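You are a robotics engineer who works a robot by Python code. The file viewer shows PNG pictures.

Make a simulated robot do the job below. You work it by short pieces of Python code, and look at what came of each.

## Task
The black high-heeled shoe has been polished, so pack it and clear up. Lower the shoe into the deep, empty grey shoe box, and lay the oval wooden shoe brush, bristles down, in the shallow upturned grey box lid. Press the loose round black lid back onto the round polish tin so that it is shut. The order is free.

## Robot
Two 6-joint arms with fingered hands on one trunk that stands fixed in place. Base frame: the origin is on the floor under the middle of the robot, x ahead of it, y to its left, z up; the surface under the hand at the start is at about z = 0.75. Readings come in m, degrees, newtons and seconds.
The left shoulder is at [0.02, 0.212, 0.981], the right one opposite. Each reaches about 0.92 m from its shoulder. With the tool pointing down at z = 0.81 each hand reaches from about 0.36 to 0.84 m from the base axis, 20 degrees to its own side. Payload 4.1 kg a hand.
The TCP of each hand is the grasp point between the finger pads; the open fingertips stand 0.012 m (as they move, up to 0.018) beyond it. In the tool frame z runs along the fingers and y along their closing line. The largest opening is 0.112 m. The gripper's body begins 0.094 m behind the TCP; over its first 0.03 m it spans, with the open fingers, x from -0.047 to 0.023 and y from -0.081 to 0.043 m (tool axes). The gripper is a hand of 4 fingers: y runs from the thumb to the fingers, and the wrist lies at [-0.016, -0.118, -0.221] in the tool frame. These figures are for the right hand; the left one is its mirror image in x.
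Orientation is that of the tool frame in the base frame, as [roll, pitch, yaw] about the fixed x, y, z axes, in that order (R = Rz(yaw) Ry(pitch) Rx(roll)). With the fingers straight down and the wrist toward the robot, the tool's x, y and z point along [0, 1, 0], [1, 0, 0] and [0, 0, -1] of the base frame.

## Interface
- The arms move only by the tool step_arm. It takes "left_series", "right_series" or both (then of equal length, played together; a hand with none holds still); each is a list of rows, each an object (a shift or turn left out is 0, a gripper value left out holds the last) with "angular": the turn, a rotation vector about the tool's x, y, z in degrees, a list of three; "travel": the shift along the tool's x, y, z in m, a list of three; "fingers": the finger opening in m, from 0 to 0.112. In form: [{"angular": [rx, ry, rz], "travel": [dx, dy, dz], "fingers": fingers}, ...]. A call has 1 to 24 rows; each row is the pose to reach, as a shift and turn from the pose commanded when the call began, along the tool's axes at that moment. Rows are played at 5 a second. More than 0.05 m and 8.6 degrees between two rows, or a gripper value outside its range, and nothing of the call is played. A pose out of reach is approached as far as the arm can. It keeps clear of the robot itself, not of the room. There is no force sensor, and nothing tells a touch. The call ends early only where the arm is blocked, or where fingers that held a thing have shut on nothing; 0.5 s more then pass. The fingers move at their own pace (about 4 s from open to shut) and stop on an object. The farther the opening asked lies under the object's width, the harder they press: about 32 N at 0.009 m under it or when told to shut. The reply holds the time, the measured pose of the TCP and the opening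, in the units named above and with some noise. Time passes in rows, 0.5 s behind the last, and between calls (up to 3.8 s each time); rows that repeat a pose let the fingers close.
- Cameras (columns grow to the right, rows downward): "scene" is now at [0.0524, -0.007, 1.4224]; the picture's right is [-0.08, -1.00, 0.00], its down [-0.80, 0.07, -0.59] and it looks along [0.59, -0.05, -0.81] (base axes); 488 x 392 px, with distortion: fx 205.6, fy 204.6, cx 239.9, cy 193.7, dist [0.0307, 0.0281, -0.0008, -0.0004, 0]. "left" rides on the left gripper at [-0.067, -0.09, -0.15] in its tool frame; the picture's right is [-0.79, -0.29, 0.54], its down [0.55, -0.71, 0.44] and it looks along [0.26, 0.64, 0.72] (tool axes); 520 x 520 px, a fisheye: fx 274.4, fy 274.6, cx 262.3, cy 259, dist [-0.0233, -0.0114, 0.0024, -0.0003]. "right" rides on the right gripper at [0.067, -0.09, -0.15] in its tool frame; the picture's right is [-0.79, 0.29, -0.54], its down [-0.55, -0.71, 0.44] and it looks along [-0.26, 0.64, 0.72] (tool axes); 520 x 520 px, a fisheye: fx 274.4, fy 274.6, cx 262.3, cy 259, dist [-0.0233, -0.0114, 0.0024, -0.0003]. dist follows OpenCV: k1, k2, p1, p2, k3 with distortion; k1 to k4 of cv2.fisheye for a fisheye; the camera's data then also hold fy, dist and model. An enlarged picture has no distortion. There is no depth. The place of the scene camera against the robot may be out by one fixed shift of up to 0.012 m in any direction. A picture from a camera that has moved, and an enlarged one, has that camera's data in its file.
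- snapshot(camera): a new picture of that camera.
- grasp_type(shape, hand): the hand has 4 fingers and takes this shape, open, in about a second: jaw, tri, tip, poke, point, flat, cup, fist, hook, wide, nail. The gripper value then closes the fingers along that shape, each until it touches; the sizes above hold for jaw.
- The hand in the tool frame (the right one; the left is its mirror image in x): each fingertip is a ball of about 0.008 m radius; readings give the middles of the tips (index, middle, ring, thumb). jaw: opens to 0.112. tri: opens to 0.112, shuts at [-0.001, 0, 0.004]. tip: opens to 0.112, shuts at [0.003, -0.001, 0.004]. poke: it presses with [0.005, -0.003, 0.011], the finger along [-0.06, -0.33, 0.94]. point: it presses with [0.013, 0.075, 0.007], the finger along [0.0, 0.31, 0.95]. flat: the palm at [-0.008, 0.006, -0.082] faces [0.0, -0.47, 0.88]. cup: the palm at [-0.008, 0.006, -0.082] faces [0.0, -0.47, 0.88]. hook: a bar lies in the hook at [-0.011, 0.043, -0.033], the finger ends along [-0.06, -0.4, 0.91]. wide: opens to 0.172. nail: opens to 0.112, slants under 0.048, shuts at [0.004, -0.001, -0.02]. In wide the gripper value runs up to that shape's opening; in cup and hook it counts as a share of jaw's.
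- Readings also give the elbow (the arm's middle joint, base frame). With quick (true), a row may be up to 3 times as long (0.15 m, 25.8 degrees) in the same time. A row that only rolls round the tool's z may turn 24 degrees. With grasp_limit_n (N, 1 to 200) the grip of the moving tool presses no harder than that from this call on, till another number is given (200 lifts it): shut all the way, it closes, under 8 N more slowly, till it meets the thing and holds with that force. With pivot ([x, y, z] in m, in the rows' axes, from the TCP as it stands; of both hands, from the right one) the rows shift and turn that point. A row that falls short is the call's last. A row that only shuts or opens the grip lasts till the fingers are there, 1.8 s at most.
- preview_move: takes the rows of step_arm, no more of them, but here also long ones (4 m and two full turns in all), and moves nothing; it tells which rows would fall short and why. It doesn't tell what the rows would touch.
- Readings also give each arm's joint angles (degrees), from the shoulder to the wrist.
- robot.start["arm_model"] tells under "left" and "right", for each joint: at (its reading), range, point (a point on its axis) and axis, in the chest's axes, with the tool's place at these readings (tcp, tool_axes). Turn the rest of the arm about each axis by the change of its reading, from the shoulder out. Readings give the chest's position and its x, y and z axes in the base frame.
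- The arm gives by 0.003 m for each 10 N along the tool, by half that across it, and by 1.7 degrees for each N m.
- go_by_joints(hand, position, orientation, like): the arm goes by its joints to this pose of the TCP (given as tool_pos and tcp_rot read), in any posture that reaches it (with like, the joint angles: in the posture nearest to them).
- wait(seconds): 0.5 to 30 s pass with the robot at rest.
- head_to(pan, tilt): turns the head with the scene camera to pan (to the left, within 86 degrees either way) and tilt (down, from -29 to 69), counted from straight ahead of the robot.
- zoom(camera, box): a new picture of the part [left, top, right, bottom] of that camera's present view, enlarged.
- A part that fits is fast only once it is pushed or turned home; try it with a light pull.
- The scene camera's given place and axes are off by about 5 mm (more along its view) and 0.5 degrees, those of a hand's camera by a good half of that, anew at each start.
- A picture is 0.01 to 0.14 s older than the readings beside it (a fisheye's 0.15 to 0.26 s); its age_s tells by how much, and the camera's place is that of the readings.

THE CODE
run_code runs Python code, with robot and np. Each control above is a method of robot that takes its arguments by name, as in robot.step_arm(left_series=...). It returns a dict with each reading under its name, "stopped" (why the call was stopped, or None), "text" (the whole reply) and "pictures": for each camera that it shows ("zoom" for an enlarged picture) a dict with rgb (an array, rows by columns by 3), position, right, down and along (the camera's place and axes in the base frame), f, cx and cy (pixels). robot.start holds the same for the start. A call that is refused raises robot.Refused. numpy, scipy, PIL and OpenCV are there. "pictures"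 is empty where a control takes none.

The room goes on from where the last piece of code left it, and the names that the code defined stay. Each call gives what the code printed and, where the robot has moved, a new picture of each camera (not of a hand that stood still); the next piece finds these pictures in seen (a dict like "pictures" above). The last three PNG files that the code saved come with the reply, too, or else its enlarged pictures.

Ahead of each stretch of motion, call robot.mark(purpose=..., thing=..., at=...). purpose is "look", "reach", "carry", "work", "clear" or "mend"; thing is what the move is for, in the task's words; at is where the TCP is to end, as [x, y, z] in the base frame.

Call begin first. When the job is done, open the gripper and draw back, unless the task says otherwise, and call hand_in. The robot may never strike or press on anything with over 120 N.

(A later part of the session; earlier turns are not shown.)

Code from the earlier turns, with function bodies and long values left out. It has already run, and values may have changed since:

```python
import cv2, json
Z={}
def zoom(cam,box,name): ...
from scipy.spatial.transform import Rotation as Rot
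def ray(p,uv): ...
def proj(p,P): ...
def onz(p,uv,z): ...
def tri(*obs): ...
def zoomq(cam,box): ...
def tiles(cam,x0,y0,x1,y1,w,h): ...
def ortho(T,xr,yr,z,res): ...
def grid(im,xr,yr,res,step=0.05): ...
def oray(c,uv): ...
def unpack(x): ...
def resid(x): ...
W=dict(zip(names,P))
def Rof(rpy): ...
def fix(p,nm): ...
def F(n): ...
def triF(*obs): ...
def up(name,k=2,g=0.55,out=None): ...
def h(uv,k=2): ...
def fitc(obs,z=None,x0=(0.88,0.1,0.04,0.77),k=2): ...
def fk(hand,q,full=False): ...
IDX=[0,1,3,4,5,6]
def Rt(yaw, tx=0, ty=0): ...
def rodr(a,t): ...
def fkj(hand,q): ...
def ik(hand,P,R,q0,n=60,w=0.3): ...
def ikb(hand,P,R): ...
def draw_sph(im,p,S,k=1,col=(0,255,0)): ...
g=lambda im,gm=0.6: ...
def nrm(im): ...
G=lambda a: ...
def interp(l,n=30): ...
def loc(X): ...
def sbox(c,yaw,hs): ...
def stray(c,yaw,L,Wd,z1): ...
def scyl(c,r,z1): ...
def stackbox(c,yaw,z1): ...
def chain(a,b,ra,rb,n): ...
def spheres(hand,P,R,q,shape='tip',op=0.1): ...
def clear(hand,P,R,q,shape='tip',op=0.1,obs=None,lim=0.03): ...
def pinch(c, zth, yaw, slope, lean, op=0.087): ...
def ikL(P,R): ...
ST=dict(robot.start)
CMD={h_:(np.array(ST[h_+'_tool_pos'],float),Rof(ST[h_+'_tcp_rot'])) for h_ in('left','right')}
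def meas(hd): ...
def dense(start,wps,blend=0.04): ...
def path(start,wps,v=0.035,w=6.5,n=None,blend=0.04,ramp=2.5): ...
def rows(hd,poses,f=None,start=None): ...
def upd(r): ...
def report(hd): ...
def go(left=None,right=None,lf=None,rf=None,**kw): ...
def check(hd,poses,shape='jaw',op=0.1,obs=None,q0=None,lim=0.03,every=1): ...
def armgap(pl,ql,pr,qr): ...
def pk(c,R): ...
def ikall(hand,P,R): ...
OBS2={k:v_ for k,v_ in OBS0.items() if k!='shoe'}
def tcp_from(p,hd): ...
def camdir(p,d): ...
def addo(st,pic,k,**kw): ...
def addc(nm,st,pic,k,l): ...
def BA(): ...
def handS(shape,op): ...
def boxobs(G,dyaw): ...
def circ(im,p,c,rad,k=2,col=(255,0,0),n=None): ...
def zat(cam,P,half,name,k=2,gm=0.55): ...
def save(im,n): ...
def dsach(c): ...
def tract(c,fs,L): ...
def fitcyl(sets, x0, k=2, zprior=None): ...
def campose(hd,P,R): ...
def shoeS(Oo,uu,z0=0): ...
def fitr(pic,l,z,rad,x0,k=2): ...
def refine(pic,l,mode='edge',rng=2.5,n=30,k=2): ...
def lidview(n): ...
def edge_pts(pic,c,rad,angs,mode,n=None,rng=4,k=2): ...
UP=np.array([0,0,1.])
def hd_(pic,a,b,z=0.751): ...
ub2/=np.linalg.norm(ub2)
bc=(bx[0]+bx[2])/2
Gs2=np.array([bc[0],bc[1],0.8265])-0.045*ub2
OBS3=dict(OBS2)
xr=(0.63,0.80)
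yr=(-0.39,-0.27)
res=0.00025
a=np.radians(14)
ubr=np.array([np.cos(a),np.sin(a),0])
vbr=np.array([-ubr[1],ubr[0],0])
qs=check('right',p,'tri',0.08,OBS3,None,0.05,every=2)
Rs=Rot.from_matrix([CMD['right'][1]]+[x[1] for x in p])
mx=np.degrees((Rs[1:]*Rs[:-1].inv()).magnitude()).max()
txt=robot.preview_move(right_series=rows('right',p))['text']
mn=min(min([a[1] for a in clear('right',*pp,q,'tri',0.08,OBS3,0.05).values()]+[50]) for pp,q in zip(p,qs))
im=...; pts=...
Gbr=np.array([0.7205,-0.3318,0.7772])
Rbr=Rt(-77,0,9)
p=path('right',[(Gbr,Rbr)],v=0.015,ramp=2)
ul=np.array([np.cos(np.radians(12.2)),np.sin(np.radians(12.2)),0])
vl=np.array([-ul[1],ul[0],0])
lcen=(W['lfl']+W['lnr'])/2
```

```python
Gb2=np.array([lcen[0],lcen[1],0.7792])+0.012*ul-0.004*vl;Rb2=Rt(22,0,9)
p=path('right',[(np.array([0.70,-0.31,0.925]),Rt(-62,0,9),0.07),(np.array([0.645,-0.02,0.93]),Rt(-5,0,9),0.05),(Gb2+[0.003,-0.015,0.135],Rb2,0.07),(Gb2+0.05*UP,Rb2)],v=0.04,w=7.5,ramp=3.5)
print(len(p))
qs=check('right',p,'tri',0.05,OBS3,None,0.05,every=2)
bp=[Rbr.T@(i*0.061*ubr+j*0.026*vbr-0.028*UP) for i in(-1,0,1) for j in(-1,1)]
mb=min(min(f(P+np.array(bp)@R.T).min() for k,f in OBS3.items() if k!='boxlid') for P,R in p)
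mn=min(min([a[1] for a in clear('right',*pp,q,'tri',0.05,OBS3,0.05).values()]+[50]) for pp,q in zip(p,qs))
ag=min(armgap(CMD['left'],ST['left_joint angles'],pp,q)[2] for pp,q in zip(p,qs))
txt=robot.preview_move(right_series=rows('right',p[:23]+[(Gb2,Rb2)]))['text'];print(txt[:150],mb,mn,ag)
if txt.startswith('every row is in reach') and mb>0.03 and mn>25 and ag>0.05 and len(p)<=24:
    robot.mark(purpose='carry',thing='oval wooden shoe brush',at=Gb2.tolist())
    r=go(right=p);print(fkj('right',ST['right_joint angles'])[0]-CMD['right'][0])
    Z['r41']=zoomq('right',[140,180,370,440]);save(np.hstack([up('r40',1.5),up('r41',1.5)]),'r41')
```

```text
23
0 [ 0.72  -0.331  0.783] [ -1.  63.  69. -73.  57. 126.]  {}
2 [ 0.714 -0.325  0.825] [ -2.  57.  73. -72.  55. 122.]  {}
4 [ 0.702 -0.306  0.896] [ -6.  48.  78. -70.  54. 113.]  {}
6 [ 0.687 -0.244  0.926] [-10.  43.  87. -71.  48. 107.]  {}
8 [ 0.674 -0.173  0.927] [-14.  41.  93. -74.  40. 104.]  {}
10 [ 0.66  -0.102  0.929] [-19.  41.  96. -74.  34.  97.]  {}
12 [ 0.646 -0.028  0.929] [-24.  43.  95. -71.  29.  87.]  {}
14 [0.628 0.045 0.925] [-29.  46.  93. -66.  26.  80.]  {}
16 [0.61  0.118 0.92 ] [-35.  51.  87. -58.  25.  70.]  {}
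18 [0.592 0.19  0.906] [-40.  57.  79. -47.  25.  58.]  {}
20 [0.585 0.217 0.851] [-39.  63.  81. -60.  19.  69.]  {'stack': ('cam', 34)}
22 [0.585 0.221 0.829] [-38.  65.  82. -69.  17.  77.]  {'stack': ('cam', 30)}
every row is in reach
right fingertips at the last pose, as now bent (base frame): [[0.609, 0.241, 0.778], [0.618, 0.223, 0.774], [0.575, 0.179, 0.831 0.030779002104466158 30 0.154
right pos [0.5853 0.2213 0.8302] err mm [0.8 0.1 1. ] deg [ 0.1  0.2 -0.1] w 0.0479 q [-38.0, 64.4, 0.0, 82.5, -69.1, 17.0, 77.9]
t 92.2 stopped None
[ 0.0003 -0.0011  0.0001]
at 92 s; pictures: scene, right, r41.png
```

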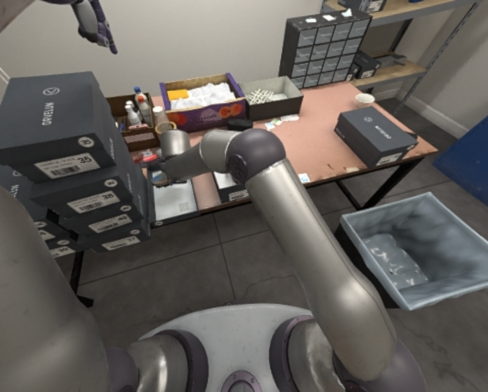

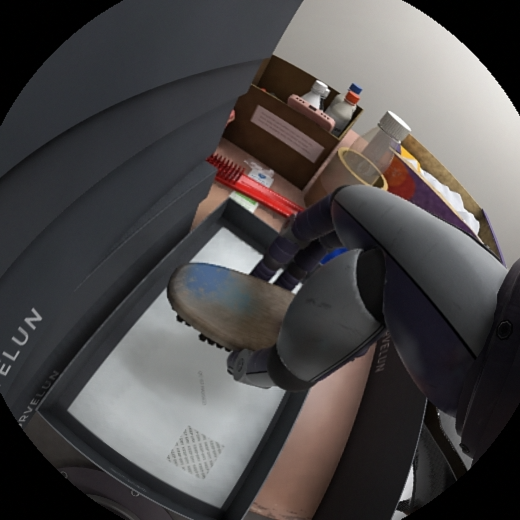

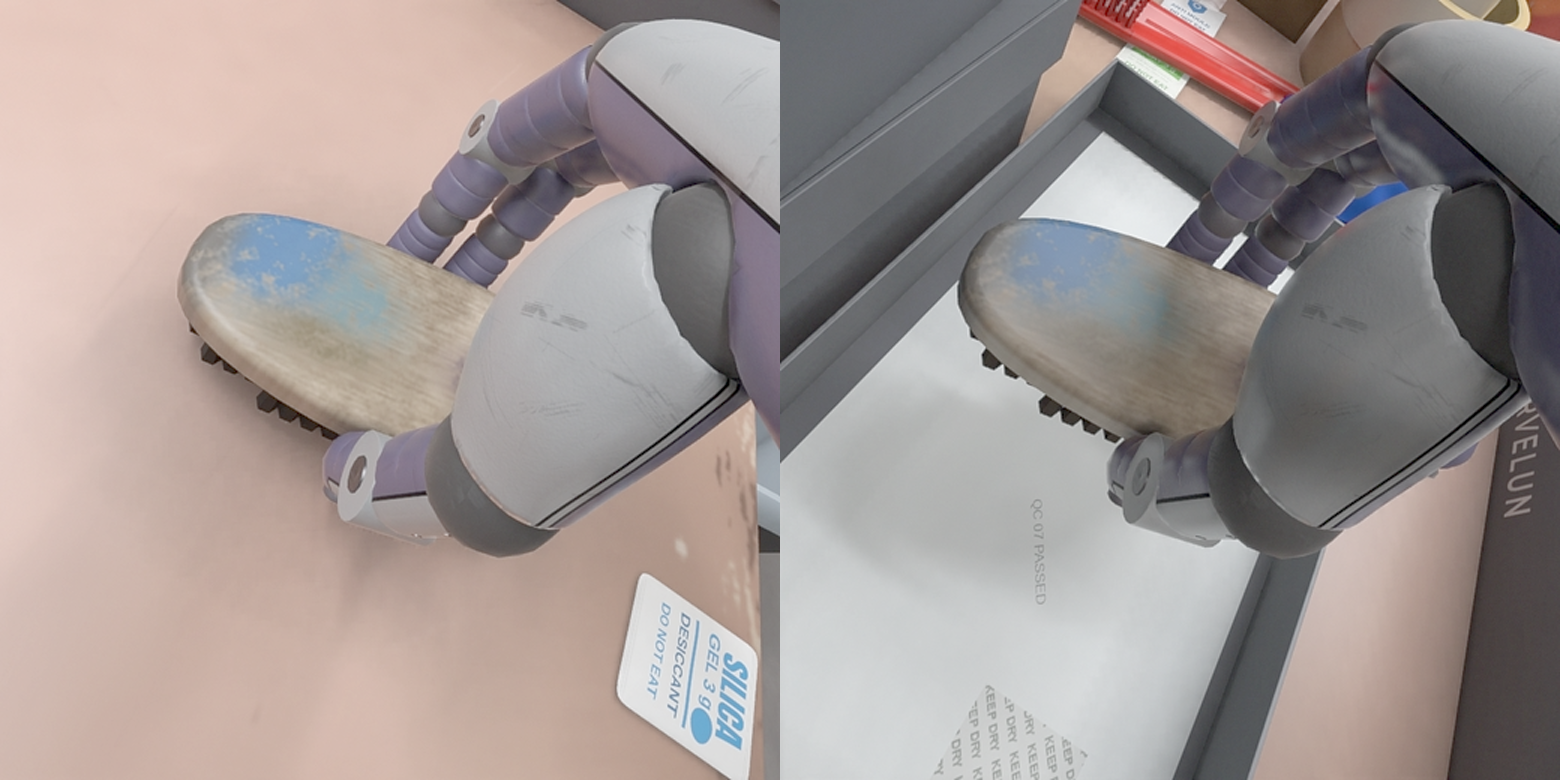

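```python
p=path('right',[(Gb2,Rb2)],v=0.012,ramp=3)
p2=path(p[-1],[(Gb2+0.085*UP,Rb2,0.04),(np.array([0.575,0.12,0.98]),Rt(18,0,6),0.05),(np.array([0.56,-0.10,1.04]),Rt(8,0,0))],v=0.035,ramp=3)
qs=check('right',p+p2,'tri',0.08,OBS3,None,0.05,every=3)
mn=min(min([a[1] for a in clear('right',*pp,q,'tri',0.08,OBS3,0.05).values()]+[50]) for pp,q in zip(p+p2,qs))
ag=min(armgap(CMD['left'],ST['left_joint angles'],pp,q)[2] for pp,q in zip(p+p2,qs));print(mn,ag)
if mn>24 and ag>0.05:
    r=go(right=p+[p[-1]],rf=[None]*len(p)+[0.08])
    if ST['right_gripper_width']>0.068:
        robot.mark(purpose='clear',thing='oval wooden shoe brush',at=p2[-1][0].tolist())
        r=go(right=p2,rf=0.112)
save(zat('left',[0.62,0.16,0.77],75,'l42'),'l42')
Z['s42']=zoomq('scene',[130,110,270,235]);save(up('s42',2,0.8),'s42')
```

```text
0 [0.585 0.221 0.828] [-38.  65.  82. -69.  17.  78.]  {'stack': ('cam', 30)}
3 [0.585 0.221 0.804] [-36.  66.  84. -81.  15.  89.]  {'stack': ('cam', 30)}
6 [0.585 0.221 0.781] [-34.  68.  84. -92.  14.  98.]  {'stack': ('cam', 30), 'boxlid': ('f2', 39)}
9 [0.585 0.221 0.801] [-36.  67.  84. -82.  15.  90.]  {'stack': ('cam', 30)}
12 [0.582 0.199 0.889] [-40.  58.  82. -53.  23.  63.]  {'stack': ('cam', 42)}
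15 [0.576 0.132 0.962] [-39.  47.  87. -47.  29.  55.]  {}
18 [0.57  0.043 1.001] [-36.  36.  95. -49.  32.  54.]  {}
21 [ 0.563 -0.052  1.027] [-30.  27. 101. -50.  35.  51.]  {}
24 [ 0.56 -0.1   1.04] [-27.  23. 102. -49.  36.  48.]  {}
30 0.146
right pos [0.5844 0.2211 0.7802] err mm [-0.1 -0.1  1. ] deg [0.2 0.1 0. ] w 0.0813 q [-34.0, 68.3, 0.0, 84.8, -93.9, 14.0, 100.0]
t 95.2 stopped None
right pos [ 0.5605 -0.1004  1.0403] err mm [ 0.5 -0.4  0.3] deg [ 0.3 -0.2  0.3] w 0.106 q [-26.8, 22.9, 0.0, 101.7, -48.5, 35.8, 47.5]
t 98.9 stopped None
at 100 s; pictures: scene, right, l42.png, s42.png
```

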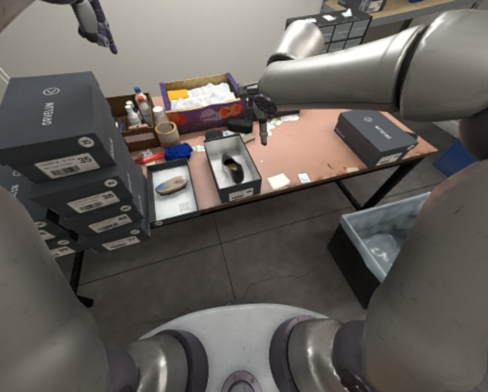

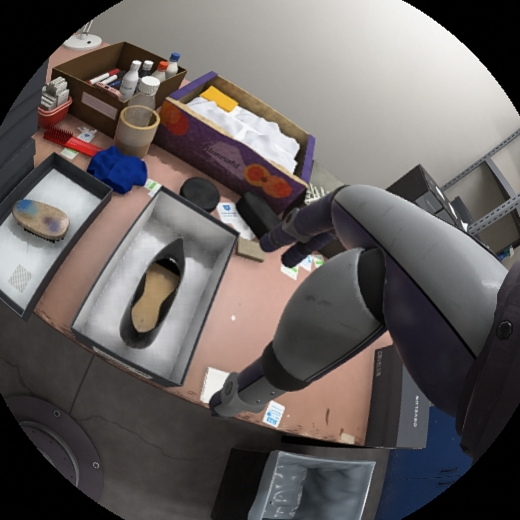

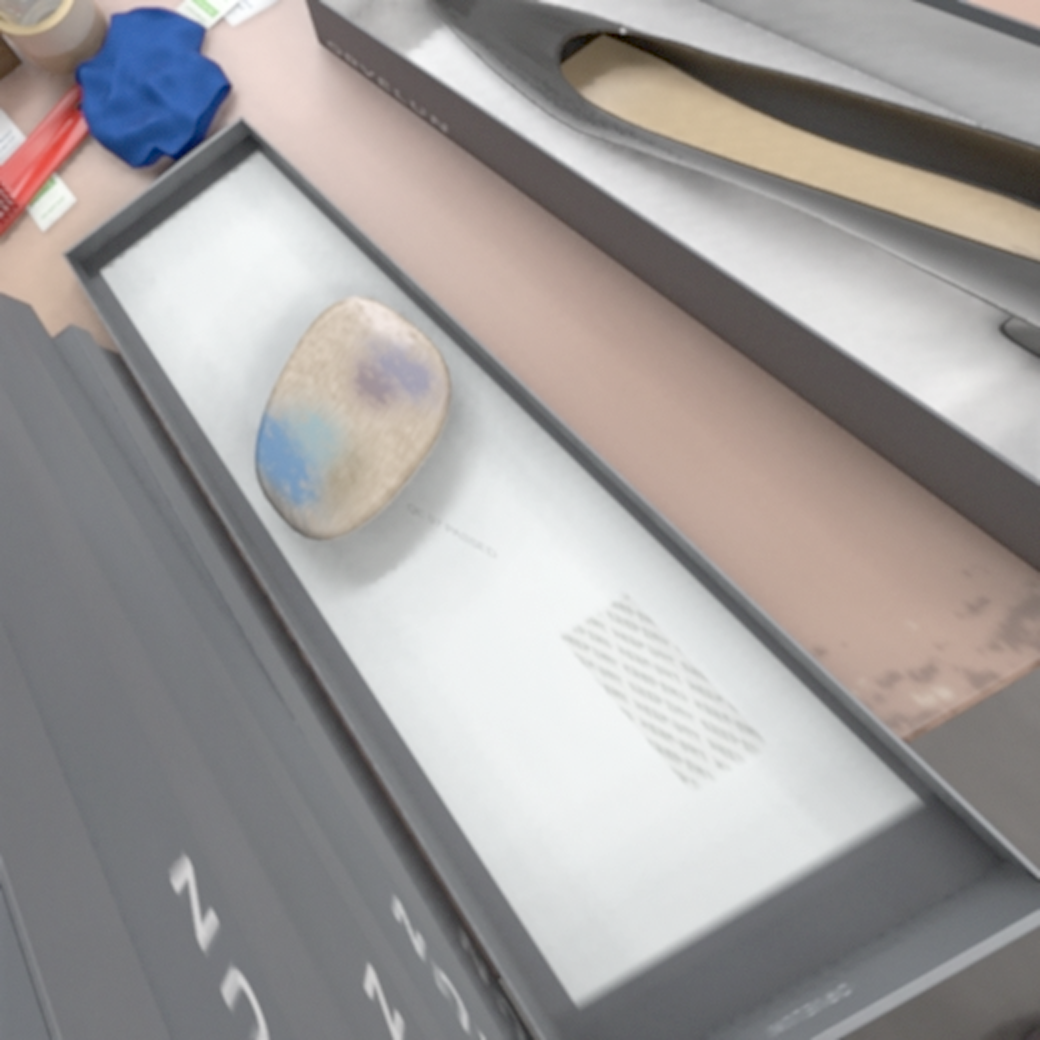

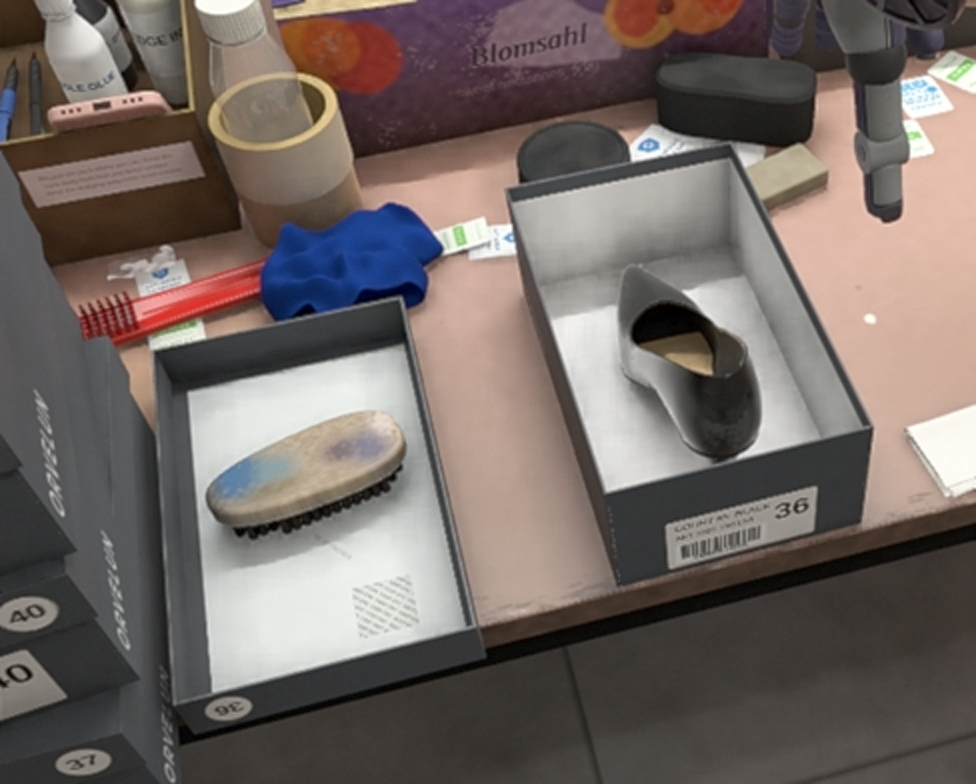

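```python
print(clear('left',*CMD['left'],None,'jaw',0.112,OBS3,0.1))
robot.mark(purpose='clear',thing='round polish tin',at=CMD['left'][0].tolist())
upd(robot.grasp_type(shape='jaw',hand='left'));print(ST['left_gripper_width'],ST['right_gripper_width'])
save(zat('left',[0.84,0.08,0.76],48,'l43'),'l43')
xr=(0.77,0.87);yr=(0.06,0.18);res=0.0002
save(np.hstack([grid(g(ortho([F(n)],xr,yr,0.751,res),0.8),xr,yr,res,0.02) for n in('l1','l43')]),'a')
a=robot.start['pictures']['scene']['rgb'];b=robot.snapshot(camera='scene')['pictures']['scene']['rgb']
save(cv2.resize(np.vstack([a[70:270,:440],b[70:270,:440]]),None,fx=3,fy=3,interpolation=cv2.INTER_CUBIC),'b')
```

```text
{'stack': ('thumb', 61)}
0.1026 0.106
at 102 s; pictures: scene, left, l43.png, a.png, b.png
```

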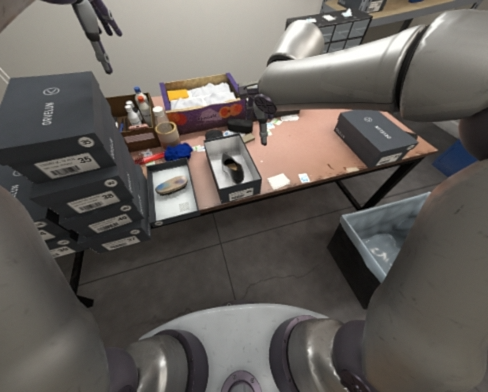

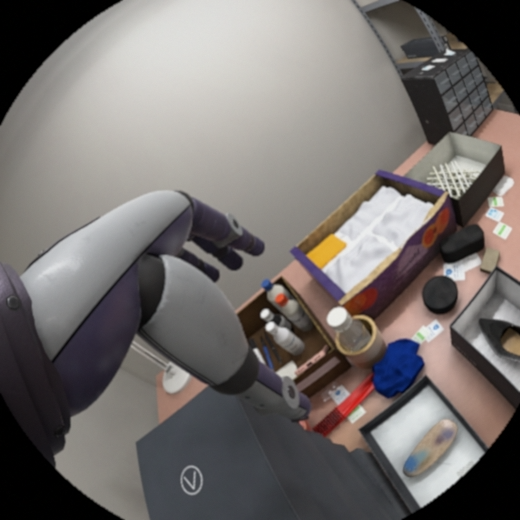

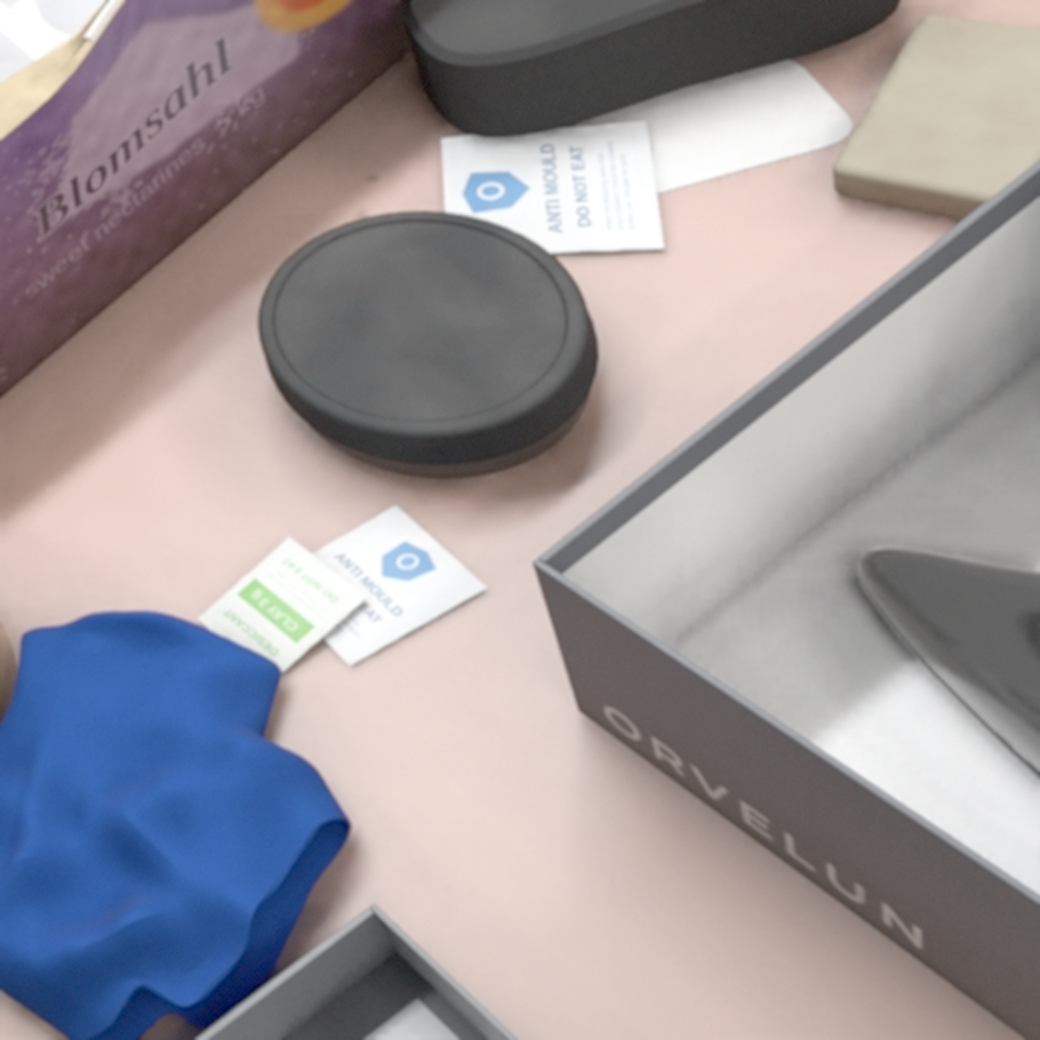

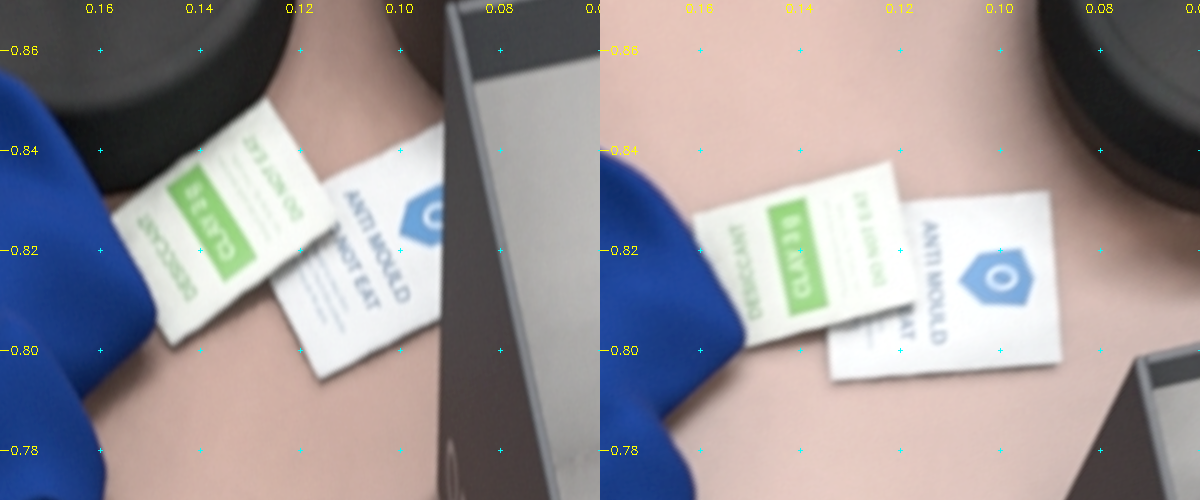

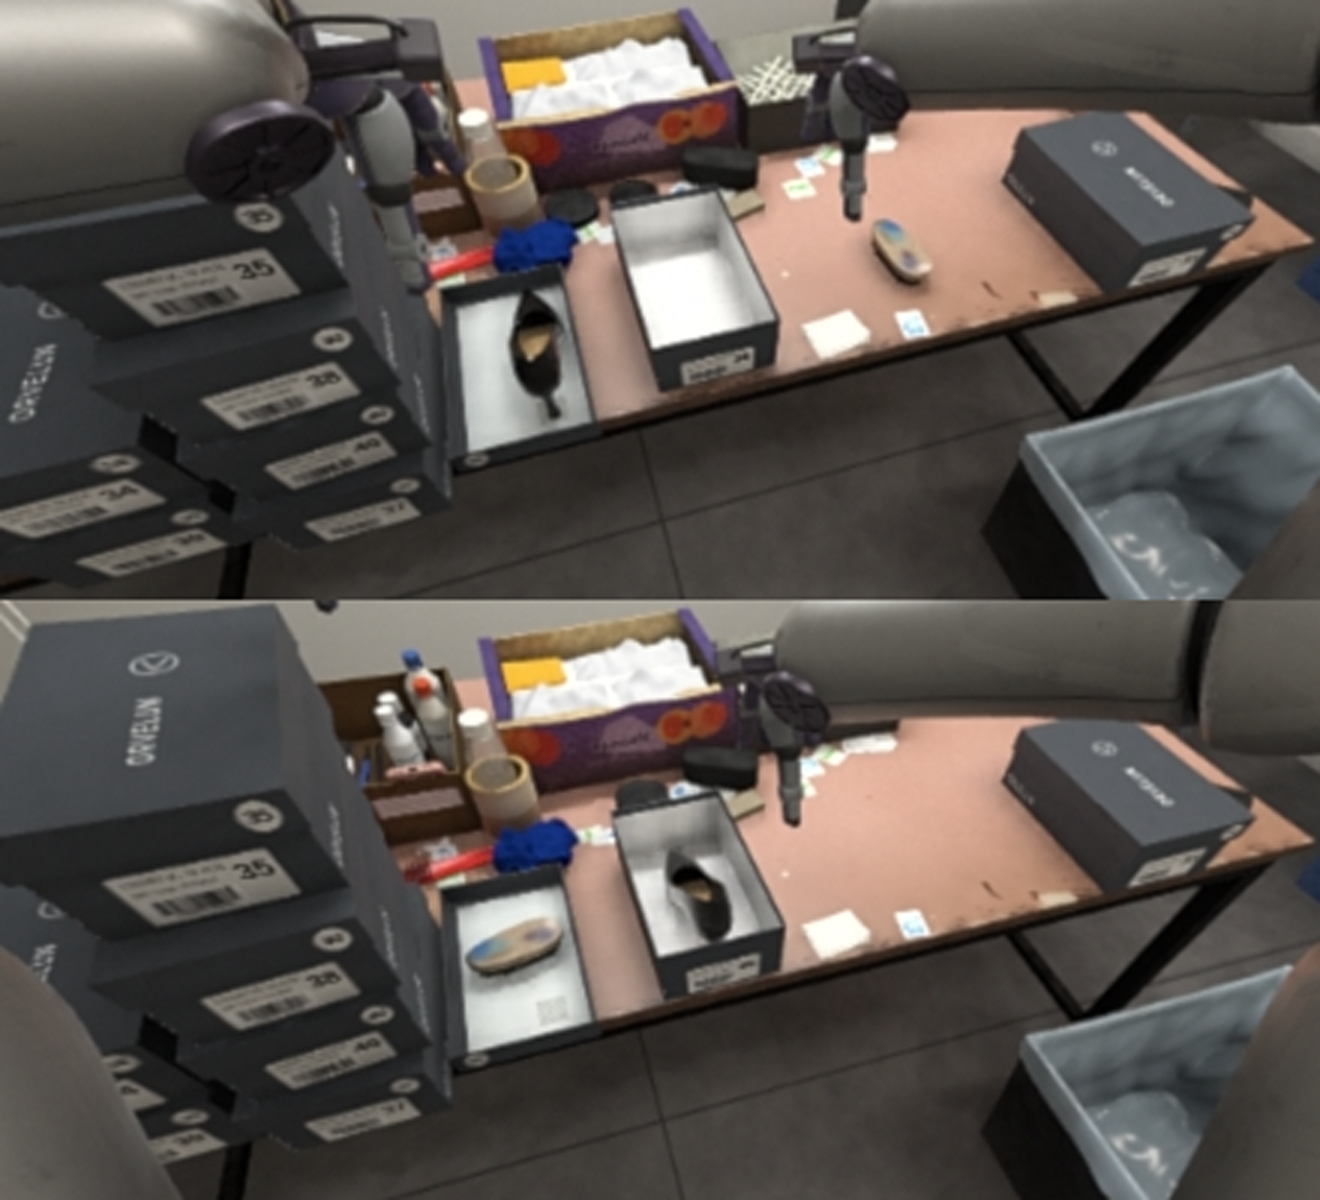

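Request:
hand_in()

```text
Handed in.
```

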